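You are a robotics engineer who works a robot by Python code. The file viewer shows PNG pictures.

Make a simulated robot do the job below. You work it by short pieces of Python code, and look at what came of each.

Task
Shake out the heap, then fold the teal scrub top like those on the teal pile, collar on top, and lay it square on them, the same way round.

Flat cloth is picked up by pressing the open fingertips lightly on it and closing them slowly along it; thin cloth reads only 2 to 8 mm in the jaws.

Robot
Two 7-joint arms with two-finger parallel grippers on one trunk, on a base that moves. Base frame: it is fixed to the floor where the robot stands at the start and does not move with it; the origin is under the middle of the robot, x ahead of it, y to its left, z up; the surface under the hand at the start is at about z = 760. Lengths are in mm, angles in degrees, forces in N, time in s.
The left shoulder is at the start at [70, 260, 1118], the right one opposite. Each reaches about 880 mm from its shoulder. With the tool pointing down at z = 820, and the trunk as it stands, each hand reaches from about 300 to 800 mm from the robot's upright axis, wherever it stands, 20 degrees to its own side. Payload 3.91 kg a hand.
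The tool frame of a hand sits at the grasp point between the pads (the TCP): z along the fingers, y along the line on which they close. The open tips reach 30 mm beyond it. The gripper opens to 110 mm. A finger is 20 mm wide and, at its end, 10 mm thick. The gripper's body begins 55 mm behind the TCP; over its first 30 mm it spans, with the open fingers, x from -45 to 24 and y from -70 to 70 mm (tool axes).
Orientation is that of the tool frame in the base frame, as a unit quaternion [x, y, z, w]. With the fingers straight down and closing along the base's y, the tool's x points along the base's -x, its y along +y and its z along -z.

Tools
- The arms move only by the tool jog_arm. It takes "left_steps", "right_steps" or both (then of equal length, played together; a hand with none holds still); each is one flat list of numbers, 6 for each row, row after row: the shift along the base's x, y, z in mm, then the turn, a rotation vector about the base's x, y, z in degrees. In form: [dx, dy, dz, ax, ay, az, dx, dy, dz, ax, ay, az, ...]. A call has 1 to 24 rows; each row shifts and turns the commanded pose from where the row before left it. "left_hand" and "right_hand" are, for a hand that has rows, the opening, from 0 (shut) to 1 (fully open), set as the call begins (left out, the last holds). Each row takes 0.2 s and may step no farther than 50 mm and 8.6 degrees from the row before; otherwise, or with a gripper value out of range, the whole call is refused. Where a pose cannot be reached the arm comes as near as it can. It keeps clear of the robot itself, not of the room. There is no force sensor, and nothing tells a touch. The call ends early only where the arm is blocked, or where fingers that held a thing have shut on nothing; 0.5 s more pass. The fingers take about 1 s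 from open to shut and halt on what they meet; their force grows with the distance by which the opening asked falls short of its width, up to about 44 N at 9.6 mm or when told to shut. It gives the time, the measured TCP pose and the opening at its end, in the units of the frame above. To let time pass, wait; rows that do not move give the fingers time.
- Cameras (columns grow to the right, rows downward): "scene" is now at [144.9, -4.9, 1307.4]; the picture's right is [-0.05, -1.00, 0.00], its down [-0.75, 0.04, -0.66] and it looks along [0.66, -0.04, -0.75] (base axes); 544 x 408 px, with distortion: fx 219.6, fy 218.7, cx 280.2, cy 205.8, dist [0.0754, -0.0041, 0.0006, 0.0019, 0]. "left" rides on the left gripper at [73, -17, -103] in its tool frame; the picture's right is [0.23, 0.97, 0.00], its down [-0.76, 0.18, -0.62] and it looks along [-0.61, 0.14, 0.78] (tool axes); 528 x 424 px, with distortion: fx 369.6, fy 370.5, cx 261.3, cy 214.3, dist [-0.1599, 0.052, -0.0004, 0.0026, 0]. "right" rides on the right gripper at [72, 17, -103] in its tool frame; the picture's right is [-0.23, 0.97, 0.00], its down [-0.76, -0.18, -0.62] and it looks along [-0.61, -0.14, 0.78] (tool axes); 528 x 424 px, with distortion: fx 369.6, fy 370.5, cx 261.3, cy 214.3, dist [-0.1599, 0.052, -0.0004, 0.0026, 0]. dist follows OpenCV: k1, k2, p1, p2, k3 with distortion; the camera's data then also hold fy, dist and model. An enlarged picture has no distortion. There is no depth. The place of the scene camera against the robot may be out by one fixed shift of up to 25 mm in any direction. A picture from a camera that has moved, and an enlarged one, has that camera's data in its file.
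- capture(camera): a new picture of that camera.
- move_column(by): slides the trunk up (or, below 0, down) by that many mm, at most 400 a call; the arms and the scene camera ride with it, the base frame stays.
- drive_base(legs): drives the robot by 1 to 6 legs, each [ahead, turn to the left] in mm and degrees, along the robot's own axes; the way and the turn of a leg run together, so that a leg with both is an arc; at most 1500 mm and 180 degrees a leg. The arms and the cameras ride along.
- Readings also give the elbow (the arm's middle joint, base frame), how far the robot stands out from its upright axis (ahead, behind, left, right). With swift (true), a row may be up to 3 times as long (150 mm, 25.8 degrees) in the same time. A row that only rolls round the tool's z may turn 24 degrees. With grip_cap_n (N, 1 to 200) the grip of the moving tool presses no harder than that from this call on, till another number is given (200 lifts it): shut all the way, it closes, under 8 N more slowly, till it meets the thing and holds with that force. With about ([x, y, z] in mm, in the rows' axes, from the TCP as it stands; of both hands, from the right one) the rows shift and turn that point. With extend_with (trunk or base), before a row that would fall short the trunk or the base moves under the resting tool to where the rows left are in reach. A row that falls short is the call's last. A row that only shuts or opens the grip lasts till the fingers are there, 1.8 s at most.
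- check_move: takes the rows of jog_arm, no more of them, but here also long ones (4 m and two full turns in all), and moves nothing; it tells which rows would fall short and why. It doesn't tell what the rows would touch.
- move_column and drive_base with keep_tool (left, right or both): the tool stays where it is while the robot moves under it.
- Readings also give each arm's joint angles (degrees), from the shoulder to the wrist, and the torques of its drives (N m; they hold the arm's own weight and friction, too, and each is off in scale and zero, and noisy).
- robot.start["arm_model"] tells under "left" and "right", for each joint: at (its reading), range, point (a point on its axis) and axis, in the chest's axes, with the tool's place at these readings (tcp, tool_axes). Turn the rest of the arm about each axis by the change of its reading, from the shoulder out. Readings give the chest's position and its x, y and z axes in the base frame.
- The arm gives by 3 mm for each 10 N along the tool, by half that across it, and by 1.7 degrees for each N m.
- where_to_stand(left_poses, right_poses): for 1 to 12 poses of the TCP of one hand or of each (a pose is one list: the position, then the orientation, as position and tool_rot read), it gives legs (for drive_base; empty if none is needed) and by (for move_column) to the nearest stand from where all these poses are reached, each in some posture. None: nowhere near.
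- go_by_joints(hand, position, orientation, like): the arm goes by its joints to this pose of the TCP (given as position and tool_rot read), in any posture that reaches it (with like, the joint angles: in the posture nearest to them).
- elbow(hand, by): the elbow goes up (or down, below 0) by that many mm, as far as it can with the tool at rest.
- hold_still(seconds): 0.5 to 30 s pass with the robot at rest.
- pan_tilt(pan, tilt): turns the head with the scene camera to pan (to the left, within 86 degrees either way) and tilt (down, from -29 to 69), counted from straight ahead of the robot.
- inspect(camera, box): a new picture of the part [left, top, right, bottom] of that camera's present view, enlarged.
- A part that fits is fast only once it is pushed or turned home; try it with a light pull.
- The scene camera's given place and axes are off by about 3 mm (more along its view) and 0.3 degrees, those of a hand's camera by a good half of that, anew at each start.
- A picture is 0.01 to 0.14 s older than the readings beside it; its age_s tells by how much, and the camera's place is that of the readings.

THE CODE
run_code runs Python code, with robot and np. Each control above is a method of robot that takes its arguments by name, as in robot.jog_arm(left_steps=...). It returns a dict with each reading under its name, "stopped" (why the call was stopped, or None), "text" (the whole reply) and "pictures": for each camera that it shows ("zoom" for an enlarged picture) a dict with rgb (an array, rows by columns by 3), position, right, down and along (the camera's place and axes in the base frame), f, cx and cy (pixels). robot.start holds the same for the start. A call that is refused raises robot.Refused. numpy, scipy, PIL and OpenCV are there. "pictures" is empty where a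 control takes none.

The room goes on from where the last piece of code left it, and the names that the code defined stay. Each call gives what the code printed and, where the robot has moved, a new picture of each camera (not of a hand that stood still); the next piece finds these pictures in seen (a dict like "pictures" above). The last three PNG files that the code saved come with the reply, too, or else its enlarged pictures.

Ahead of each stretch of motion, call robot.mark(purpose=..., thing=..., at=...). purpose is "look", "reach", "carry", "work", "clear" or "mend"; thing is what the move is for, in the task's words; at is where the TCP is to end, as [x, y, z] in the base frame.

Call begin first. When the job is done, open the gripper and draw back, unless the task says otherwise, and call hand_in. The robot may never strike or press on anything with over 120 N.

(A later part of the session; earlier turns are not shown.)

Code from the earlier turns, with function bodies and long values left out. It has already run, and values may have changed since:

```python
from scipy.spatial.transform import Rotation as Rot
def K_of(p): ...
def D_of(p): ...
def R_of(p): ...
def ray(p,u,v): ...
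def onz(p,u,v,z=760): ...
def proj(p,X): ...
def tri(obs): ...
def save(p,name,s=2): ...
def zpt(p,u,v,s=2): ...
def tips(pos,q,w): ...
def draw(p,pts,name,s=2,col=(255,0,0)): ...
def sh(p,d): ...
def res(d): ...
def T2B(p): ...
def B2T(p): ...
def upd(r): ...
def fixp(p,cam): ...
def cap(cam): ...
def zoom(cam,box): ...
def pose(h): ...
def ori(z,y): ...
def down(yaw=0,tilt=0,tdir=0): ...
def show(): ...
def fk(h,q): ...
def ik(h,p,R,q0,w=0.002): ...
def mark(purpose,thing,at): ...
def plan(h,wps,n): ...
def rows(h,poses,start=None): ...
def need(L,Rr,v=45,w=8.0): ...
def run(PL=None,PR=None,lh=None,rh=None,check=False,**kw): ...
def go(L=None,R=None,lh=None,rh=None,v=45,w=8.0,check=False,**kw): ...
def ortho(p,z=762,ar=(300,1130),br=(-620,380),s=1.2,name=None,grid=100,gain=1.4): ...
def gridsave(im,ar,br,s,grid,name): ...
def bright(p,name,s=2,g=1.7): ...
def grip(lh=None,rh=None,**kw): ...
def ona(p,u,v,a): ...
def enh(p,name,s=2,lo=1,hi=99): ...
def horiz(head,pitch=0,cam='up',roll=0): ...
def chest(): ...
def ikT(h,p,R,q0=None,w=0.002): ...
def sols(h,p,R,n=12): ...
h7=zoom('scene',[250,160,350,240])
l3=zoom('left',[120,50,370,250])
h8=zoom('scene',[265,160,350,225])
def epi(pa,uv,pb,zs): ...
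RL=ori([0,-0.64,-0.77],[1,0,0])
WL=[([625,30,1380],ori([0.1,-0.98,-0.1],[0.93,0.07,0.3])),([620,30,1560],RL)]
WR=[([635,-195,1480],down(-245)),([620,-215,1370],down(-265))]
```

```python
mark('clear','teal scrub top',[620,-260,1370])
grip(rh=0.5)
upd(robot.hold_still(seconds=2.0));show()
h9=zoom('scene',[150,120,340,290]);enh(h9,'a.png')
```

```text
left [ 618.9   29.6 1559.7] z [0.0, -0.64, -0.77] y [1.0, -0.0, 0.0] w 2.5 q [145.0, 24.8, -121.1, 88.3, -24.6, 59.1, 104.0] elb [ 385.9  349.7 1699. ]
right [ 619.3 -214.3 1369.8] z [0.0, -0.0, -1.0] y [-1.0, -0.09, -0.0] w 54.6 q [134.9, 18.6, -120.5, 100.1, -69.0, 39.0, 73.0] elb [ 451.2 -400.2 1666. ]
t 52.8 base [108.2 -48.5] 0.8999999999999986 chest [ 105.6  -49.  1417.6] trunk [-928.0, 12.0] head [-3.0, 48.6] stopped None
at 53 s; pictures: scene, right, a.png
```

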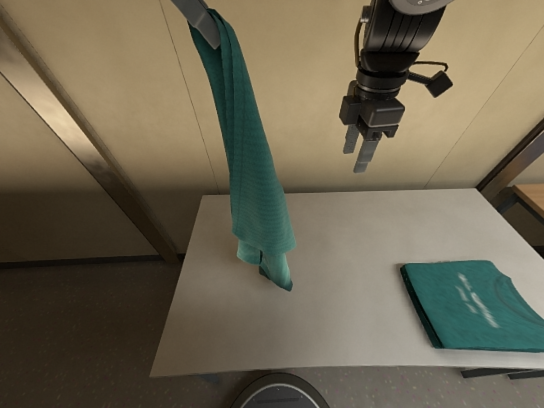

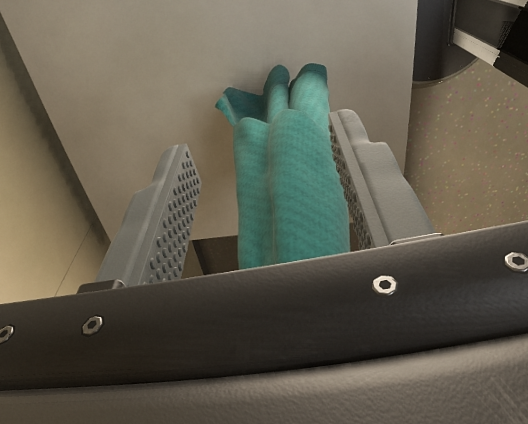

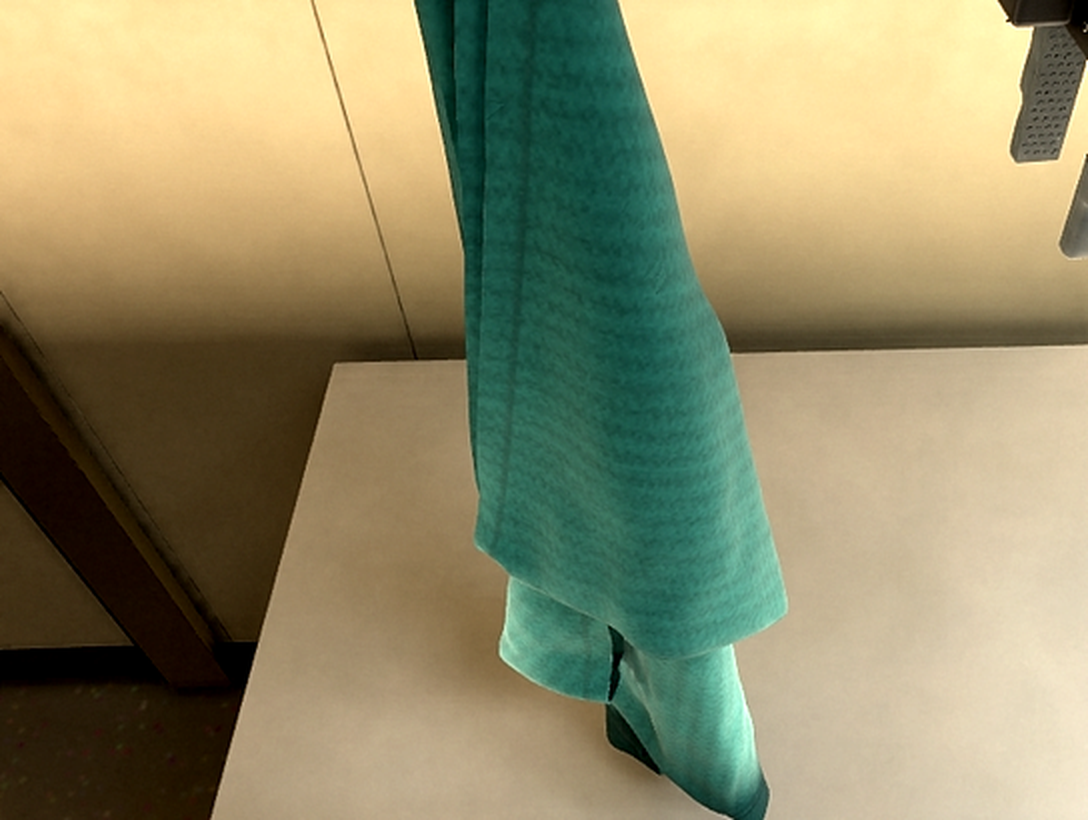

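```python
h10=zoom('scene',[205,200,315,295]);enh(h10,'a.png')
r3=zoom('right',[190,40,400,280]);enh(r3,'b.png')
enh(zoom('scene',[160,0,300,130]),'c.png')
s2=cap('scene')
for uv in [(233,233),(295,243),(262,250)]:
    print(uv,[(ona(s2,*uv,aa).round().tolist(),round(np.linalg.norm(ona(s2,*uv,aa)-[619,30,1560])),(proj(r3,ona(s2,*uv,aa))[0]*2).round().tolist()) for aa in (540,570,600,630)])
```

```text
(233, 233) [([540.0, 44.0, 1210.0], 360, [765.0, 887.0]), ([570.0, 54.0, 1166.0], 398, [652.0, 818.0]), ([600.0, 64.0, 1123.0], 439, [559.0, 760.0]), ([630.0, 74.0, 1079.0], 483, [480.0, 712.0])]
(295, 243) [([540.0, -96.0, 1159.0], 428, [742.0, 430.0]), ([570.0, -101.0, 1110.0], 472, [614.0, 351.0]), ([600.0, -106.0, 1061.0], 518, [509.0, 285.0]), ([630.0, -111.0, 1012.0], 566, [420.0, 230.0])]
(262, 250) [([540.0, -15.0, 1131.0], 439, [720.0, 596.0]), ([570.0, -11.0, 1079.0], 485, [613.0, 530.0]), ([600.0, -8.0, 1027.0], 534, [525.0, 475.0]), ([630.0, -4.0, 976.0], 585, [452.0, 429.0])]
at 57 s; pictures: a.png, b.png, c.png
```

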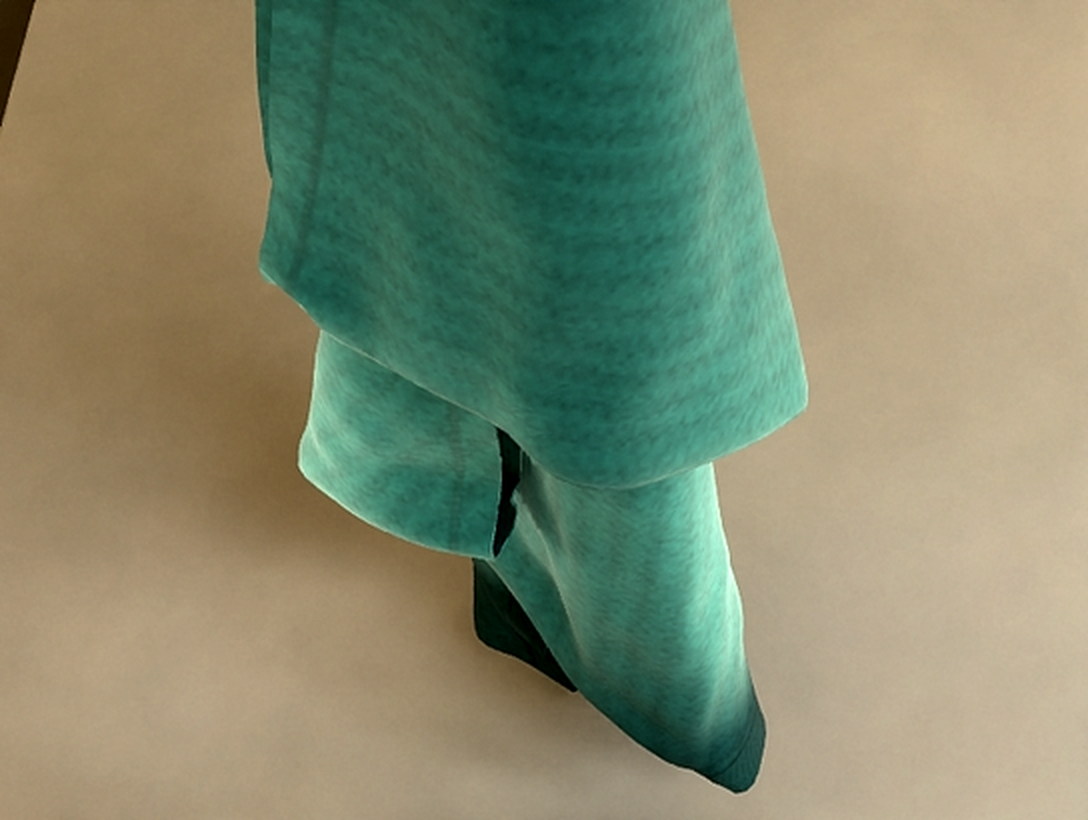

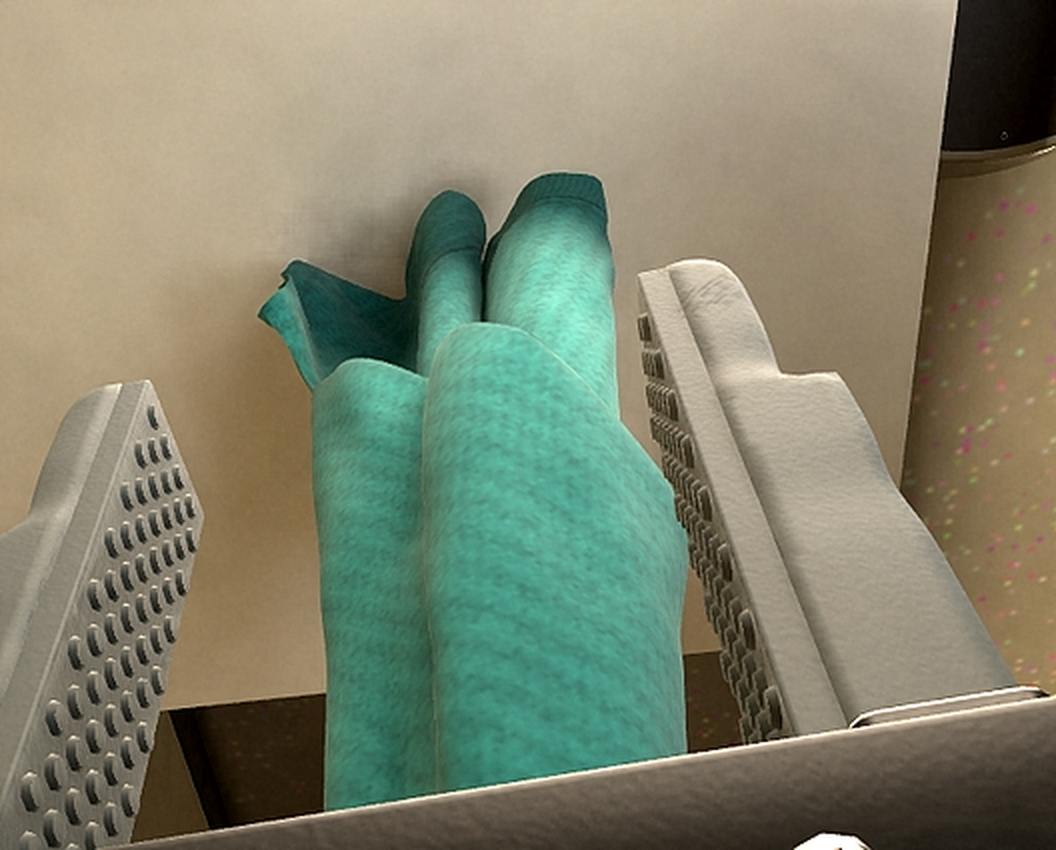

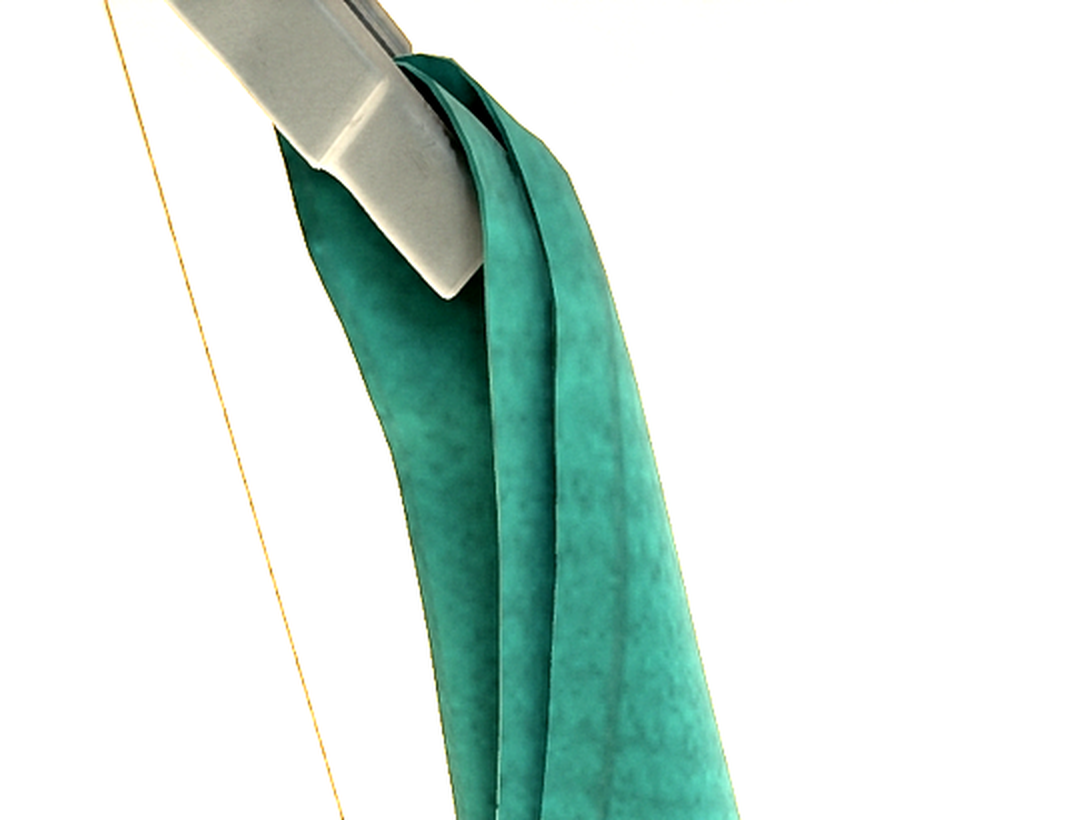

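```python
import time
t0=time.time()
def best(h,p,R,n=5):
    s_=sols(h,p,R,n);return s_[:2]
for head,pitch in((-90,-50),(-30,-50),(-10,-50),(10,-50),(-30,-25),(0,-25),(20,-25),(-20,-80)):
    print('L',head,pitch,best('left',[660,-170,1620],horiz(head,pitch,'down')))
for head in(-60,-40,-20):
  for pitch in(30,55):
    for cam in('up','down'):
        print('R',head,pitch,cam,best('right',[625,-160,1175],horiz(head,pitch,cam)))
print(time.time()-t0)
```

```text
L -90 -50 [(15, [138.0, -8.0, -115.0, 44.0, -30.0, 73.0, 107.0], [327.0, 177.0, 267.0]), (14, [138.0, -9.0, -114.0, 42.0, -37.0, 73.0, 101.0], [327.0, 170.0, 264.0])]
L -30 -50 [(9, [147.0, -14.0, -105.0, 54.0, -65.0, 35.0, 142.0], [273.0, 142.0, 298.0])]
L -10 -50 []
L 10 -50 []
L -30 -25 [(10, [130.0, -2.0, -74.0, 81.0, -74.0, -18.0, 148.0], [354.0, 219.0, 248.0]), (1, [123.0, -4.0, -62.0, 79.0, -83.0, -26.0, 143.0], [376.0, 205.0, 218.0])]
L 0 -25 []
L 20 -25 []
L -20 -80 []
R -60 30 up []
R -60 30 down []
R -60 55 up [(4, [23.0, -19.0, 7.0, 49.0, -73.0, 101.0, 44.0], [237.0, -137.0, -318.0]), (1, [21.0, -22.0, 11.0, 52.0, -68.0, 96.0, 51.0], [225.0, -124.0, -319.0])]
R -60 55 down []
R -40 30 up [(5, [10.0, -18.0, -40.0, 81.0, 75.0, 35.0, 166.0], [156.0, -126.0, -344.0]), (1, [6.0, -22.0, -31.0, 84.0, 62.0, 40.0, 160.0], [131.0, -104.0, -340.0])]
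R -40 30 down [(6, [11.0, -17.0, -42.0, 81.0, 78.0, 33.0, -13.0], [161.0, -130.0, -345.0]), (3, [8.0, -20.0, -36.0, 83.0, 70.0, 37.0, -16.0], [144.0, -116.0, -343.0])]
R -40 55 up [(1, [17.0, -20.0, -27.0, 59.0, 81.0, 65.0, -171.0], [198.0, -117.0, -327.0]), (1, [17.0, -20.0, -28.0, 58.0, 83.0, 65.0, -170.0], [201.0, -117.0, -326.0])]
R -40 55 down [(3, [16.0, -20.0, -26.0, 61.0, 76.0, 67.0, 5.0], [191.0, -117.0, -330.0]), (3, [15.0, -20.0, -25.0, 62.0, 74.0, 67.0, 3.0], [188.0, -117.0, -331.0])]
R -20 30 up []
R -20 30 down [(14, [10.0, -2.0, -53.0, 95.0, 70.0, 20.0, -10.0], [151.0, -224.0, -369.0]), (12, [-0.0, -11.0, -34.0, 98.0, 44.0, 28.0, -19.0], [93.0, -170.0, -368.0])]
R -20 55 up [(9, [4.0, -14.0, -20.0, 82.0, 26.0, 61.0, 162.0], [125.0, -162.0, -362.0]), (4, [15.0, -5.0, -48.0, 71.0, 77.0, 49.0, -168.0], [190.0, -204.0, -356.0])]
R -20 55 down [(14, [9.0, -9.0, -33.0, 78.0, 53.0, 57.0, -2.0], [152.0, -185.0, -363.0]), (14, [8.0, -9.0, -32.0, 78.0, 51.0, 58.0, -3.0], [150.0, -184.0, -363.0])]
4.939189434051514
at 57 s; pictures: none, as the robot has not moved
```

```python
for P in([690,-90,1620],[690,-130,1620]):
  for head,pitch,roll in((-20,-30,30),(0,-30,45),(15,-20,60)):
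    print('L',P,head,pitch,roll,best('left',P,horiz(head,pitch,'down',roll),6)[:1])
for P in([650,-90,1175],[650,-130,1175]):
  for head in(-30,-10,10):
    for pitch in(25,45):
        print('R',P,head,pitch,best('right',P,horiz(head,pitch,'down'),6)[:1])
go(L=[([690,-100,1620],horiz(0,-30,'down',45))],check=True)
```

```text
L [690, -90, 1620] -20 -30 30 [(11, [137.0, 4.0, -86.0, 82.0, -73.0, -8.0, 124.0], [329.0, 256.0, 277.0])]
L [690, -90, 1620] 0 -30 45 [(1, [143.0, -8.0, -95.0, 71.0, -83.0, -5.0, 124.0], [295.0, 177.0, 294.0])]
L [690, -90, 1620] 15 -20 60 [(1, [150.0, -19.0, -112.0, 68.0, -83.0, -2.0, 124.0], [253.0, 107.0, 295.0])]
L [690, -130, 1620] -20 -30 30 [(10, [136.0, -2.0, -86.0, 75.0, -74.0, -8.0, 123.0], [328.0, 215.0, 275.0])]
L [690, -130, 1620] 0 -30 45 [(1, [143.0, -15.0, -95.0, 61.0, -83.0, -4.0, 121.0], [289.0, 133.0, 283.0])]
L [690, -130, 1620] 15 -20 60 []
R [650, -90, 1175] -30 25 [(2, [14.0, -21.0, -47.0, 75.0, 76.0, 26.0, -11.0], [176.0, -105.0, -330.0])]
R [650, -90, 1175] -30 45 [(1, [20.0, -22.0, -42.0, 54.0, 83.0, 48.0, 9.0], [209.0, -99.0, -314.0])]
R [650, -90, 1175] -10 25 [(14, [7.0, -9.0, -46.0, 93.0, 52.0, 17.0, -14.0], [139.0, -176.0, -364.0])]
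R [650, -90, 1175] -10 45 [(15, [16.0, -8.0, -51.0, 73.0, 65.0, 39.0, 5.0], [188.0, -182.0, -352.0])]
R [650, -90, 1175] 10 25 [(27, [9.0, 4.0, -49.0, 101.0, 39.0, 8.0, -2.0], [148.0, -264.0, -371.0])]
R [650, -90, 1175] 10 45 [(23, [19.0, 4.0, -62.0, 81.0, 61.0, 31.0, 17.0], [209.0, -262.0, -353.0])]
R [650, -130, 1175] -30 25 [(9, [14.0, -14.0, -48.0, 82.0, 75.0, 22.0, -13.0], [175.0, -144.0, -346.0])]
R [650, -130, 1175] -30 45 [(4, [12.0, -19.0, -31.0, 71.0, 60.0, 53.0, -8.0], [170.0, -124.0, -340.0])]
R [650, -130, 1175] -10 25 [(21, [10.0, -2.0, -50.0, 97.0, 59.0, 12.0, -10.0], [153.0, -225.0, -369.0])]
R [650, -130, 1175] -10 45 [(6, [20.0, -0.0, -62.0, 75.0, 78.0, 29.0, 12.0], [214.0, -233.0, -350.0])]
R [650, -130, 1175] 10 25 [(34, [10.0, 11.0, -50.0, 104.0, 43.0, 6.0, 3.0], [154.0, -309.0, -367.0])]
R [650, -130, 1175] 10 45 [(24, [7.0, 1.0, -34.0, 90.0, 27.0, 39.0, 3.0], [140.0, -250.0, -373.0])]
9 rows; every row is in reach
at 59 s; pictures: scene
```

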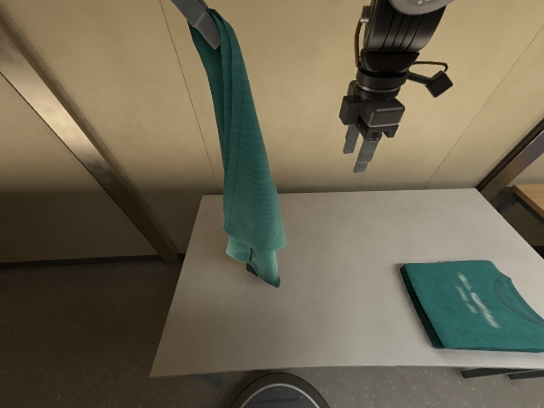

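```python
RL=horiz(-5,-30,'down',45)
WL=[([650,-20,1600],horiz(-50,-42,'down',20)),([700,-105,1620],RL)]
WR=[([580,-290,1230],horiz(60,-25,'down')),([520,-160,1100],horiz(5,25,'down'))]
go(L=WL,R=WR,check=True)
```

```text
20 rows; every row is in reach
at 59 s; pictures: scene
```

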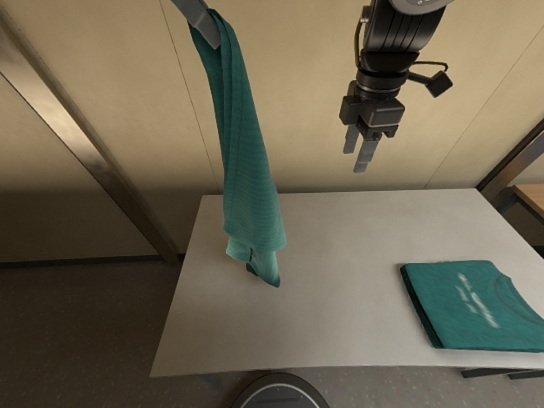

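```python
mark('reach','second hem corner of the teal scrub top',[640,-110,1170])
go(L=WL,R=WR);upd(robot.hold_still(seconds=2.0));show()
enh(zoom('scene',[230,130,390,280]),'a.png')
```

```text
left [ 699.4 -104.9 1619.8] z [0.86, -0.08, -0.5] y [0.42, 0.68, 0.61] w 2.5 q [153.8, -10.1, -117.4, 76.3, -58.0, 10.6, 131.1] elb [ 347.5  120.4 1741. ]
right [ 520.4 -160.5 1100.3] z [0.9, 0.08, 0.42] y [-0.09, 1.0, -0.0] w 54.6 q [10.3, 20.0, -85.6, 103.7, 83.2, 14.0, 7.5] elb [ 247.8 -408.  1058. ]
t 65.9 base [108.2 -48.5] 0.8999999999999986 chest [ 105.5  -49.1 1417.6] trunk [-928.0, 12.0] head [-3.0, 48.6] stopped None
at 66 s; pictures: scene, right, left, a.png
```

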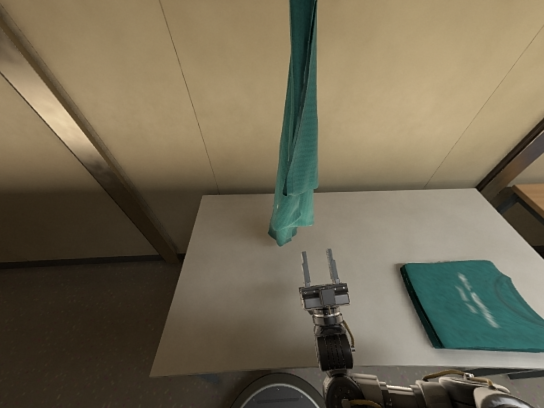

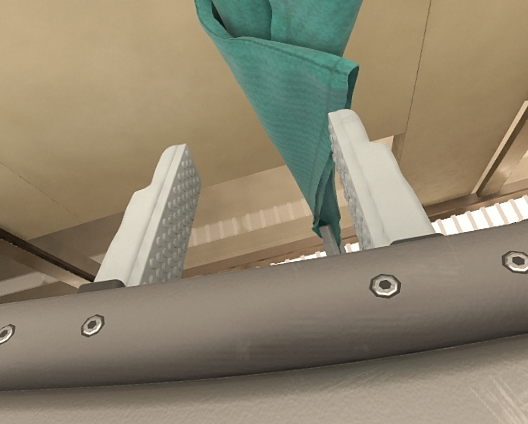

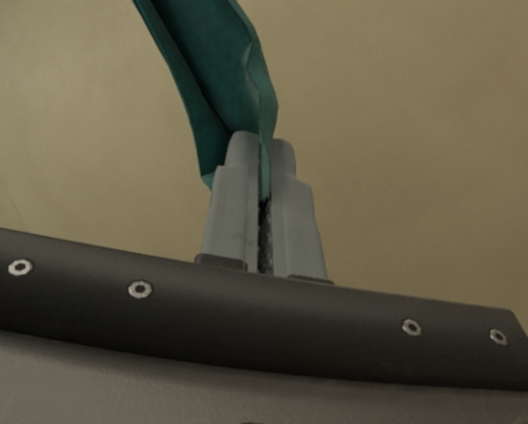

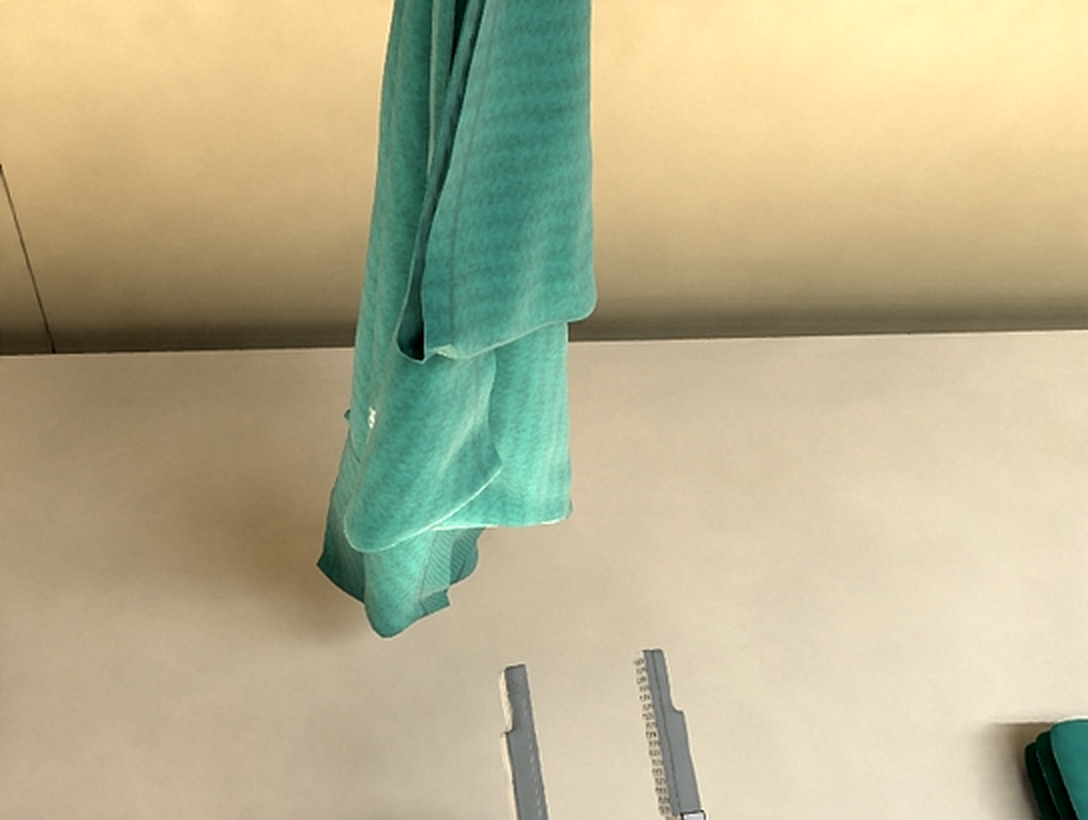

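```python
def tealmask(im):
    im=im.astype(int);return ((im[...,1]-im[...,0])>14)&((im[...,2]-im[...,0])>6)
for i in range(8):
    r=robot.capture(camera='right');m=tealmask(r['pictures']['right']['rgb'])
    ys,xs=np.nonzero(m[50:100]);print(r.get('t'),xs.max(),xs.min(),end=' | ');time.sleep(0.25)
h11=zoom('scene',[265,155,345,215]);r4=zoom('right',[250,10,400,130])
enh(h11,'a.png');enh(r4,'b.png')
```

```text
None 360 221 | None 360 221 | None 360 221 | None 360 221 | None 360 221 | None 360 221 | None 360 221 | None 360 221 |
at 66 s; pictures: a.png, b.png
```

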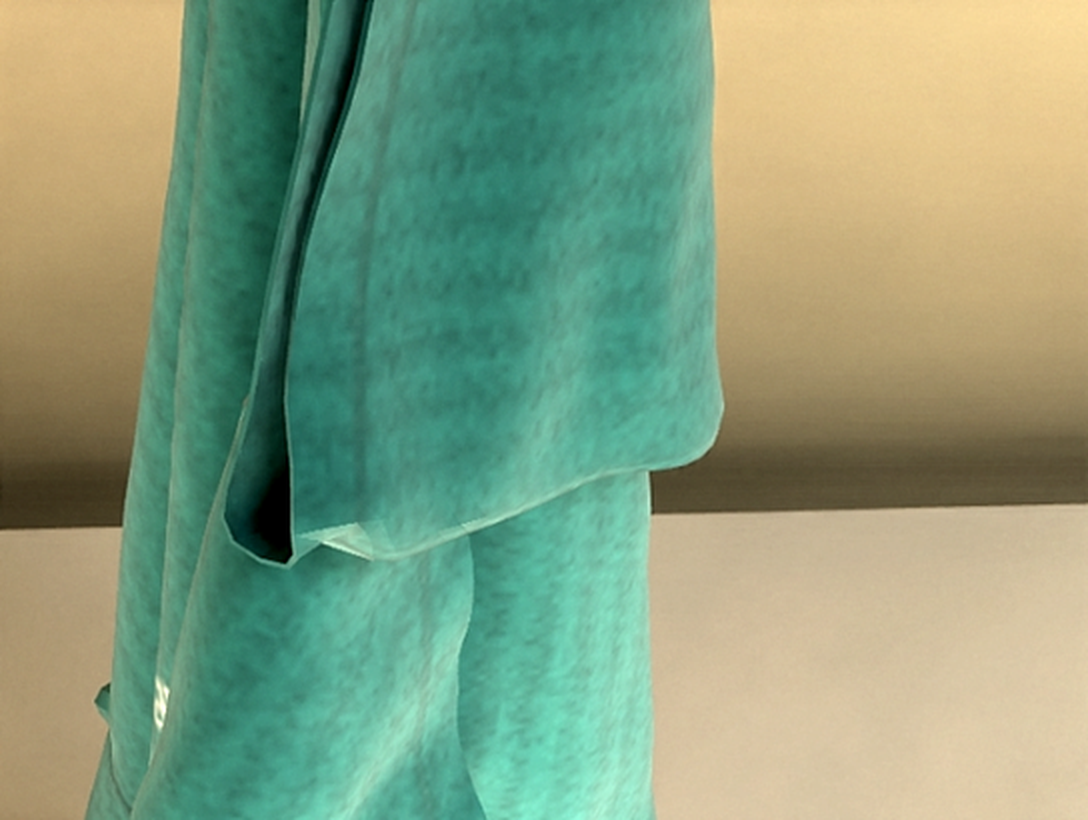

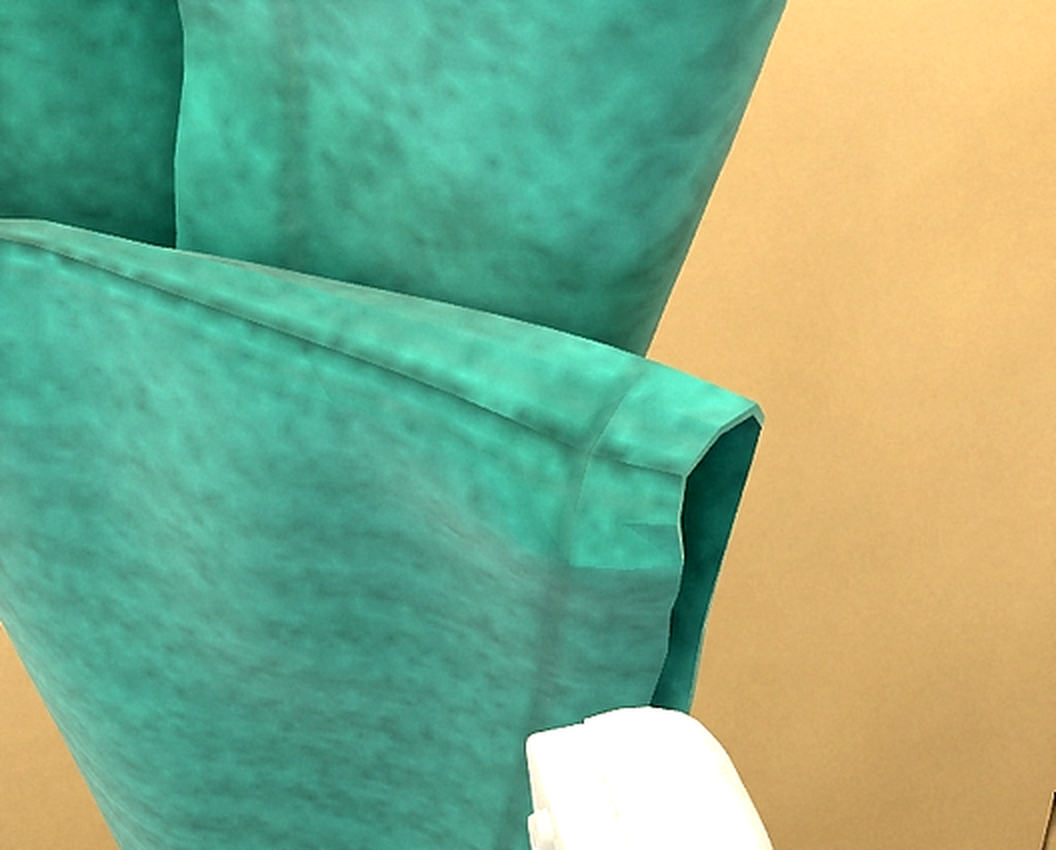

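```python
rr=cap('right')
print(tri([zpt(h11,290,566),zpt(r4,685,475)]))
print(tri([zpt(h11,228,525),zpt(r4,762,420)]))
print(tri([zpt(h11,372,558),zpt(r4,590,452)]))
print(tri([zpt(h11,715,440),(rr,202,25)]))
for uv in [(470,527),(600,478),(288,400),(300,290),(345,120)]:
    print(uv,[e[1:] for e in epi(h11,uv,r4,(645,660,675,690,705))])
```

```text
(array([ 660. ,  -83. , 1197.6]), [1.8325145291014509, 1.8325145291014944])
(array([ 668.2,  -71.3, 1201.2]), [1.8446491236293185, 1.8446491236293745])
(array([ 663.9,  -96.2, 1194.2]), [1.465211771876239, 1.4652117718762472])
(array([ 725.9, -181.5, 1163.8]), [2.9913823512515867, 2.99138235125169])
(470, 527) [([645.0, -113.0, 1222.0], [488.0, 781.0]), ([660.0, -116.0, 1206.0], [427.0, 608.0]), ([675.0, -118.0, 1191.0], [364.0, 428.0]), ([690.0, -121.0, 1176.0], [297.0, 238.0]), ([705.0, -123.0, 1160.0], [227.0, 40.0])]
(600, 478) [([645.0, -136.0, 1234.0], [317.0, 893.0]), ([660.0, -140.0, 1219.0], [248.0, 735.0]), ([675.0, -143.0, 1204.0], [177.0, 570.0]), ([690.0, -146.0, 1189.0], [103.0, 399.0]), ([705.0, -150.0, 1174.0], [26.0, 220.0])]
(288, 400) [([645.0, -79.0, 1255.0], [757.0, 872.0]), ([660.0, -80.0, 1241.0], [717.0, 719.0]), ([675.0, -81.0, 1227.0], [675.0, 562.0]), ([690.0, -82.0, 1213.0], [631.0, 398.0]), ([705.0, -83.0, 1199.0], [587.0, 229.0])]
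(300, 290) [([645.0, -80.0, 1280.0], [739.0, 986.0]), ([660.0, -82.0, 1267.0], [700.0, 850.0]), ([675.0, -83.0, 1254.0], [661.0, 711.0]), ([690.0, -84.0, 1241.0], [620.0, 568.0]), ([705.0, -85.0, 1228.0], [578.0, 421.0])]
(345, 120) [([645.0, -87.0, 1316.0], [690.0, 1130.0]), ([660.0, -88.0, 1305.0], [653.0, 1014.0]), ([675.0, -90.0, 1293.0], [615.0, 896.0]), ([690.0, -91.0, 1281.0], [576.0, 775.0]), ([705.0, -93.0, 1270.0], [537.0, 653.0])]
at 66 s; pictures: none, as the robot has not moved
```

```python
RR=ori([0.72,-0.45,0.53],[0.62,0.72,-0.27]);zR=RR.as_matrix()[:,2];PA=np.array([663,-78,1198.])+7*zR
mark('reach','second hem corner of the teal scrub top',PA)
r=go(R=[(PA-65*zR,RR),(PA,RR)],check=True)
print(best('right',PA,RR,8),best('right',PA-65*zR,RR,8))
```

```text
9 rows; right hand would fall short: row 5, 6, 7 (row 5: the arm would meet the robot's body; short by 17.0 mm and 5.0 degrees; no clear posture reaches the last pose from here; it does with the base -200.0 mm ahead and 0.0 to the left and the trunk moved by -300.0; it does with the tool turned by [-7.0, 6.0, 12.0] degrees about the base axes; with extend_with the robot looks for a place from which the rows are in reach)
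[(1, [22.0, -22.0, -48.0, 65.0, 82.0, 29.0, -24.0], [215.0, -97.0, -311.0]), (1, [22.0, -22.0, -48.0, 65.0, 82.0, 29.0, -24.0], [215.0, -97.0, -311.0])] []
at 66 s; pictures: scene
```

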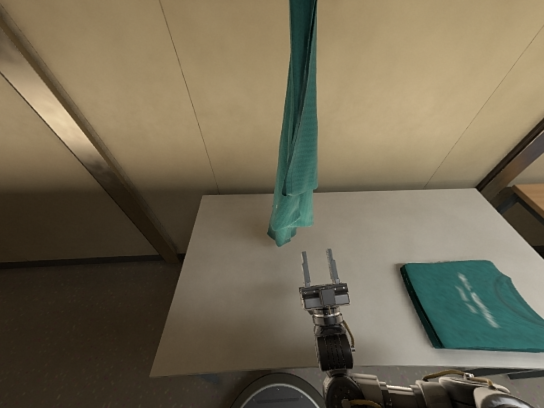

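```python
pL,RL0=pose('left')
for dyaw,dP in((0,[-5,-70,0]),(10,[-5,-60,0]),(0,[0,-100,0])):
    print(dyaw,dP);go(L=[(pL+dP,Rot.from_euler('z',dyaw,degrees=True)*RL0)],check=True)
    RR=ori([0.70,-0.33,0.63],[0.60,0.75,-0.27]);zR=RR.as_matrix()[:,2];PA=np.array([663,-78,1198.])+dP+7*zR
    go(R=[(PA-55*zR,RR),(PA,RR)],check=True)
```

```text
0 [-5, -70, 0]
2 rows; left hand would fall short: row 2 (row 2: the arm would meet the robot's body; short by 29.0 mm and 0.0 degrees; no clear posture reaches the last pose from here; it does with the base 100.0 mm ahead and 0.0 to the left; it does with the tool turned by [5.0, -14.0, 0.0] degrees about the base axes; with extend_with the robot looks for a place from which the rows are in reach)
8 rows; right hand would fall short: row 6 (row 6: the arm would meet the robot's body; short by 9.0 mm and 3.0 degrees; another posture of the arm reaches the last pose; with extend_with the robot looks for a place from which the rows are in reach)
10 [-5, -60, 0]
2 rows; left hand would fall short: row 1, 2 (row 1: the arm would meet the robot's body; short by 6.0 mm and 1.0 degrees; no clear posture reaches the last pose from here; it does with the tool turned by [7.0, -13.0, 0.0] degrees about the base axes; with extend_with the robot looks for a place from which the rows are in reach)
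8 rows; right hand would fall short: row 6 (row 6: the arm would meet the robot's body; short by 11.0 mm and 4.0 degrees; another posture of the arm reaches the last pose; with extend_with the robot looks for a place from which the rows are in reach)
0 [0, -100, 0]
3 rows; left hand would fall short: row 2, 3 (row 2: the arm would meet the robot's body; short by 28.0 mm and 0.0 degrees; no clear posture reaches the last pose from here; it does with the tool turned by [-1.0, -12.0, -9.0] degrees about the base axes; with extend_with the robot looks for a place from which the rows are in reach)
8 rows; every row is in reach
at 66 s; pictures: scene
```

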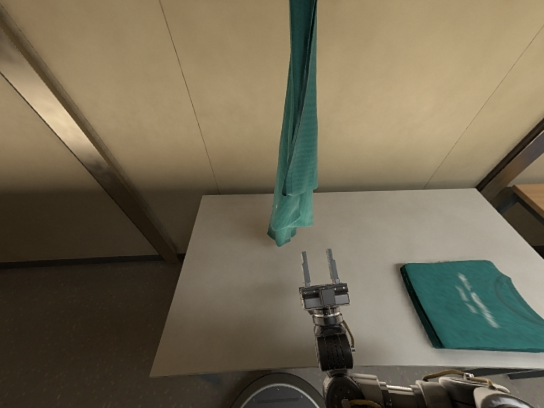

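```python
nrm=np.array([0.84,0.5,-0.19]);CA=np.array([663,-78,1198.])
for h_,p_ in((-20,20),(-15,25),(-10,25),(-20,10),(-8,32)):
    zR=horiz(h_,p_).as_matrix()[:,2];RR=ori(zR,nrm);PA=CA+8*zR
    print(h_,p_,RR.as_matrix()[:,1].round(2).tolist());go(R=[(PA-55*zR,RR),(PA,RR)],check=True)
```

```text
-20 20 [0.45, 0.78, -0.43]
8 rows; right hand would fall short: row 5, 6 (row 5: the arm would meet the robot's body; short by 9.0 mm and 2.0 degrees; the last pose is in reach with the trunk moved by -700.0 mm; with extend_with the robot looks for a place from which the rows are in reach)
-15 25 [0.44, 0.75, -0.5]
8 rows; right hand would fall short: row 6 (row 6: the arm would meet the robot's body; short by 18.0 mm and 5.0 degrees; another posture of the arm reaches the last pose; with extend_with the robot looks for a place from which the rows are in reach)
-10 25 [0.39, 0.74, -0.55]
8 rows; every row is in reach
-20 10 [0.38, 0.85, -0.36]
8 rows; right hand would fall short: row 5, 6 (row 5: the arm would meet the robot's body; short by 9.0 mm and 2.0 degrees; no clear posture reaches the last pose from here; it does with the base -100.0 mm ahead and 0.0 to the left; it does with the tool turned by [-3.0, 5.0, 14.0] degrees about the base axes; with extend_with the robot looks for a place from which the rows are in reach)
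-8 32 [0.46, 0.68, -0.58]
9 rows; every row is in reach
at 66 s; pictures: scene
```

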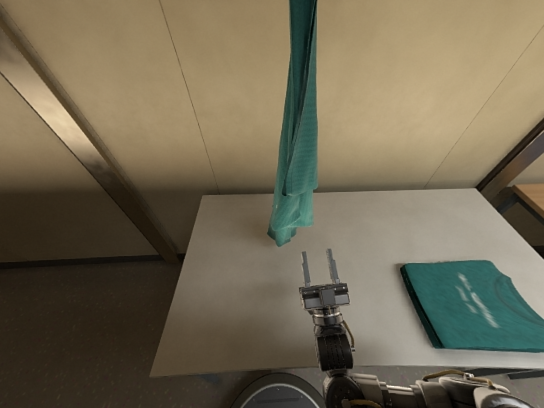

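```python
zR=horiz(-10,25).as_matrix()[:,2];RR=ori(zR,[0.42,0.80,-0.42]);yR=RR.as_matrix()[:,1];PA=CA+5*zR-10*yR
mark('reach','second hem corner of the teal scrub top',PA)
W=[(PA-55*zR,RR),(PA,RR)]
go(R=W,check=True)
go(R=W,v=[40,20]);show()
enh(zoom('scene',[255,150,355,225]),'a.png');enh(zoom('right',[130,40,400,260]),'b.png')
```

```text
7 rows; every row is in reach
left [ 699.1 -104.9 1619.9] z [0.86, -0.08, -0.5] y [0.42, 0.68, 0.61] w 2.5 q [153.8, -10.1, -117.4, 76.2, -58.0, 10.7, 131.1] elb [ 347.5  120.4 1741. ]
right [ 663.9  -87.  1204.8] z [0.89, -0.16, 0.43] y [0.36, 0.82, -0.45] w 54.6 q [16.3, -6.0, -56.1, 93.1, 64.8, 8.8, -41.6] elb [ 300.1 -241.4 1064. ]
t 68.5 base [108.2 -48.5] 0.8999999999999986 chest [ 105.2  -49.1 1417.3] trunk [-928.0, 12.0] head [-3.0, 48.6] stopped None
at 69 s; pictures: scene, right, a.png, b.png
```

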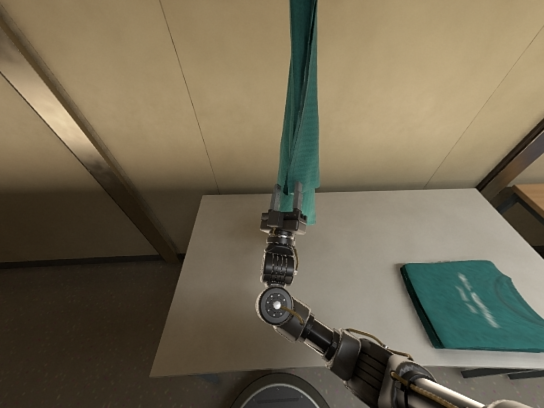

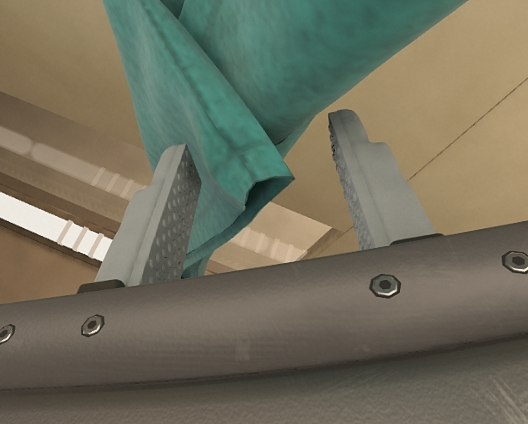

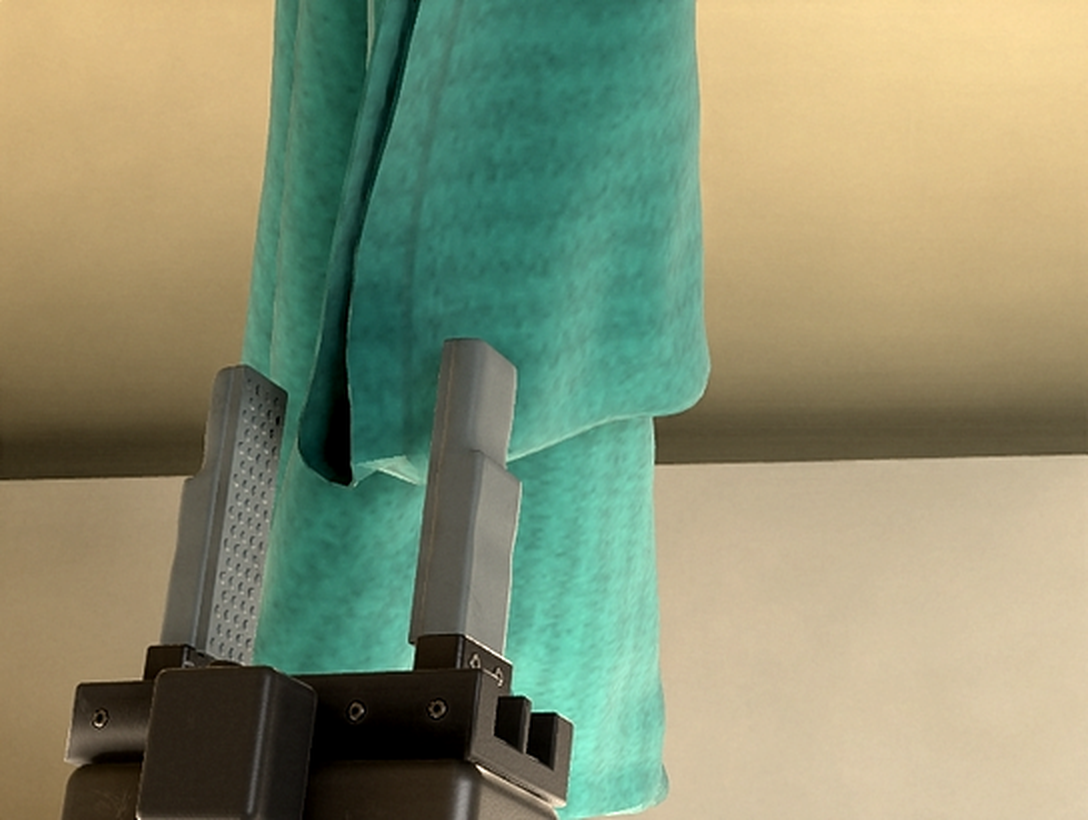

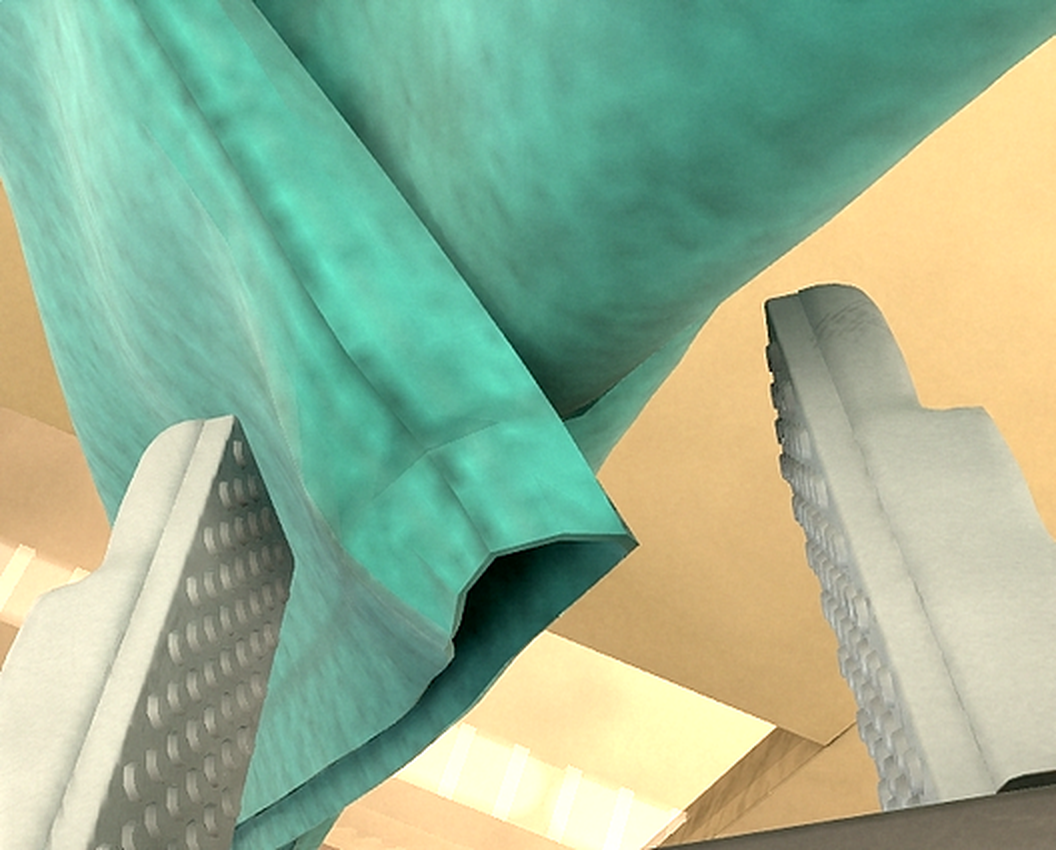

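```python
p,R=pose('right')
run(PR=[(p+6*zR-2*yR,R)]*6,rh=0);show()
enh(zoom('scene',[255,150,355,225]),'a.png');enh(zoom('right',[130,40,400,260]),'b.png')
```

```text
left [ 699.5 -104.9 1619.7] z [0.86, -0.08, -0.5] y [0.42, 0.68, 0.61] w 2.5 q [153.8, -10.1, -117.4, 76.2, -58.0, 10.7, 131.0] elb [ 347.5  120.4 1741. ]
right [ 668.9  -89.2 1207.7] z [0.89, -0.16, 0.42] y [0.36, 0.82, -0.45] w 4.4 q [16.9, -5.8, -55.7, 93.3, 64.4, 8.0, -41.7] elb [ 302.9 -242.7 1065. ]
t 72.8 base [108.2 -48.5] 0.8999999999999986 chest [ 105.7  -49.1 1417.3] trunk [-928.0, 12.0] head [-3.0, 48.6] stopped None
at 73 s; pictures: scene, right, a.png, b.png
```

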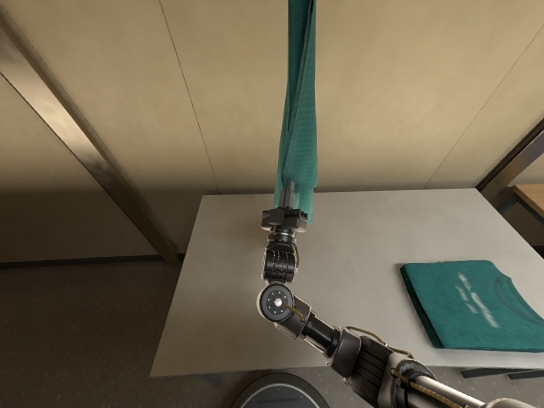

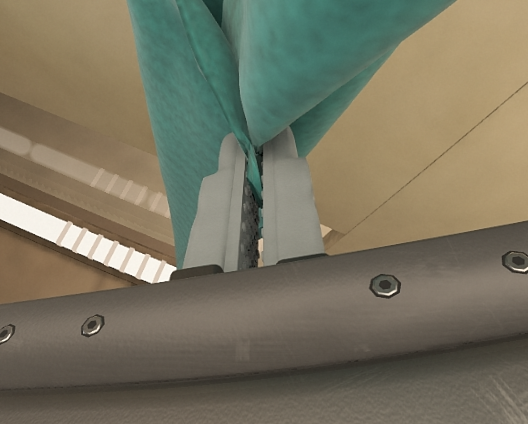

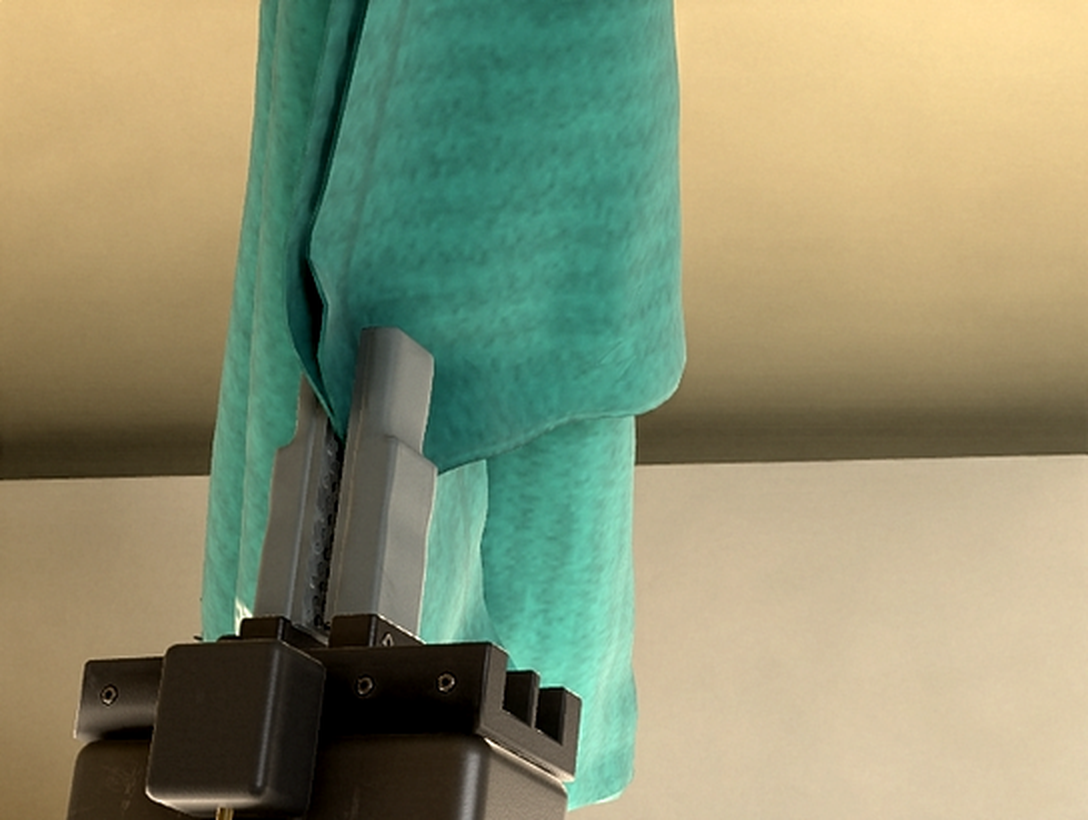

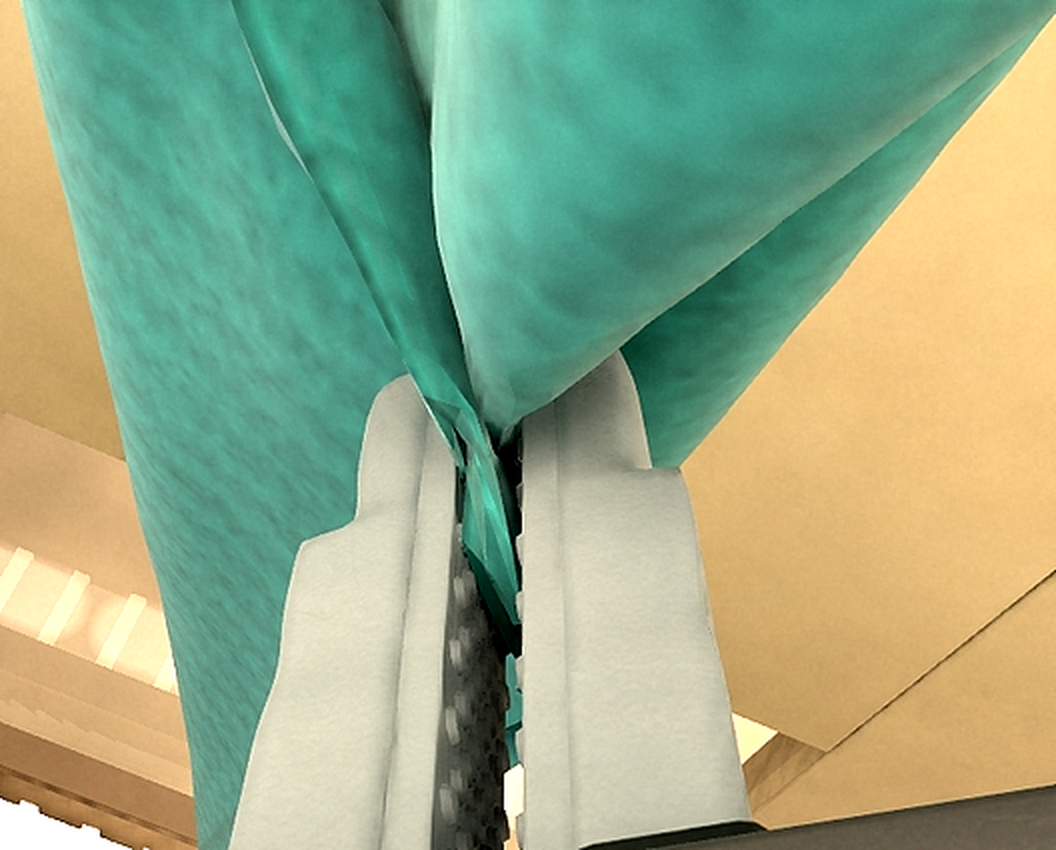

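```python
mark('work','shake out the teal scrub top',[600,-150,1235])
W=[([600,-150,1235],horiz(15,15,'down',-15))]
go(R=W,check=True)
go(R=W,v=30);show()
enh(zoom('scene',[255,130,375,260]),'a.png');enh(zoom('right',[130,0,400,220]),'b.png')
```

```text
5 rows; every row is in reach
left [ 699.9 -104.4 1619.6] z [0.86, -0.08, -0.5] y [0.42, 0.68, 0.61] w 2.5 q [153.8, -10.1, -117.4, 76.4, -58.0, 10.6, 131.2] elb [ 347.9  121.3 1742. ]
right [ 600.4 -149.1 1235.2] z [0.93, 0.25, 0.26] y [-0.19, 0.95, -0.25] w 4.4 q [12.3, 20.5, -58.6, 129.5, 49.7, -19.2, -21.2] elb [ 273.1 -415.3 1066. ]
t 74.9 base [108.2 -48.5] 0.8999999999999986 chest [ 106.1  -48.6 1418.1] trunk [-928.0, 12.0] head [-3.0, 48.6] stopped None
at 75 s; pictures: scene, right, a.png, b.png
```

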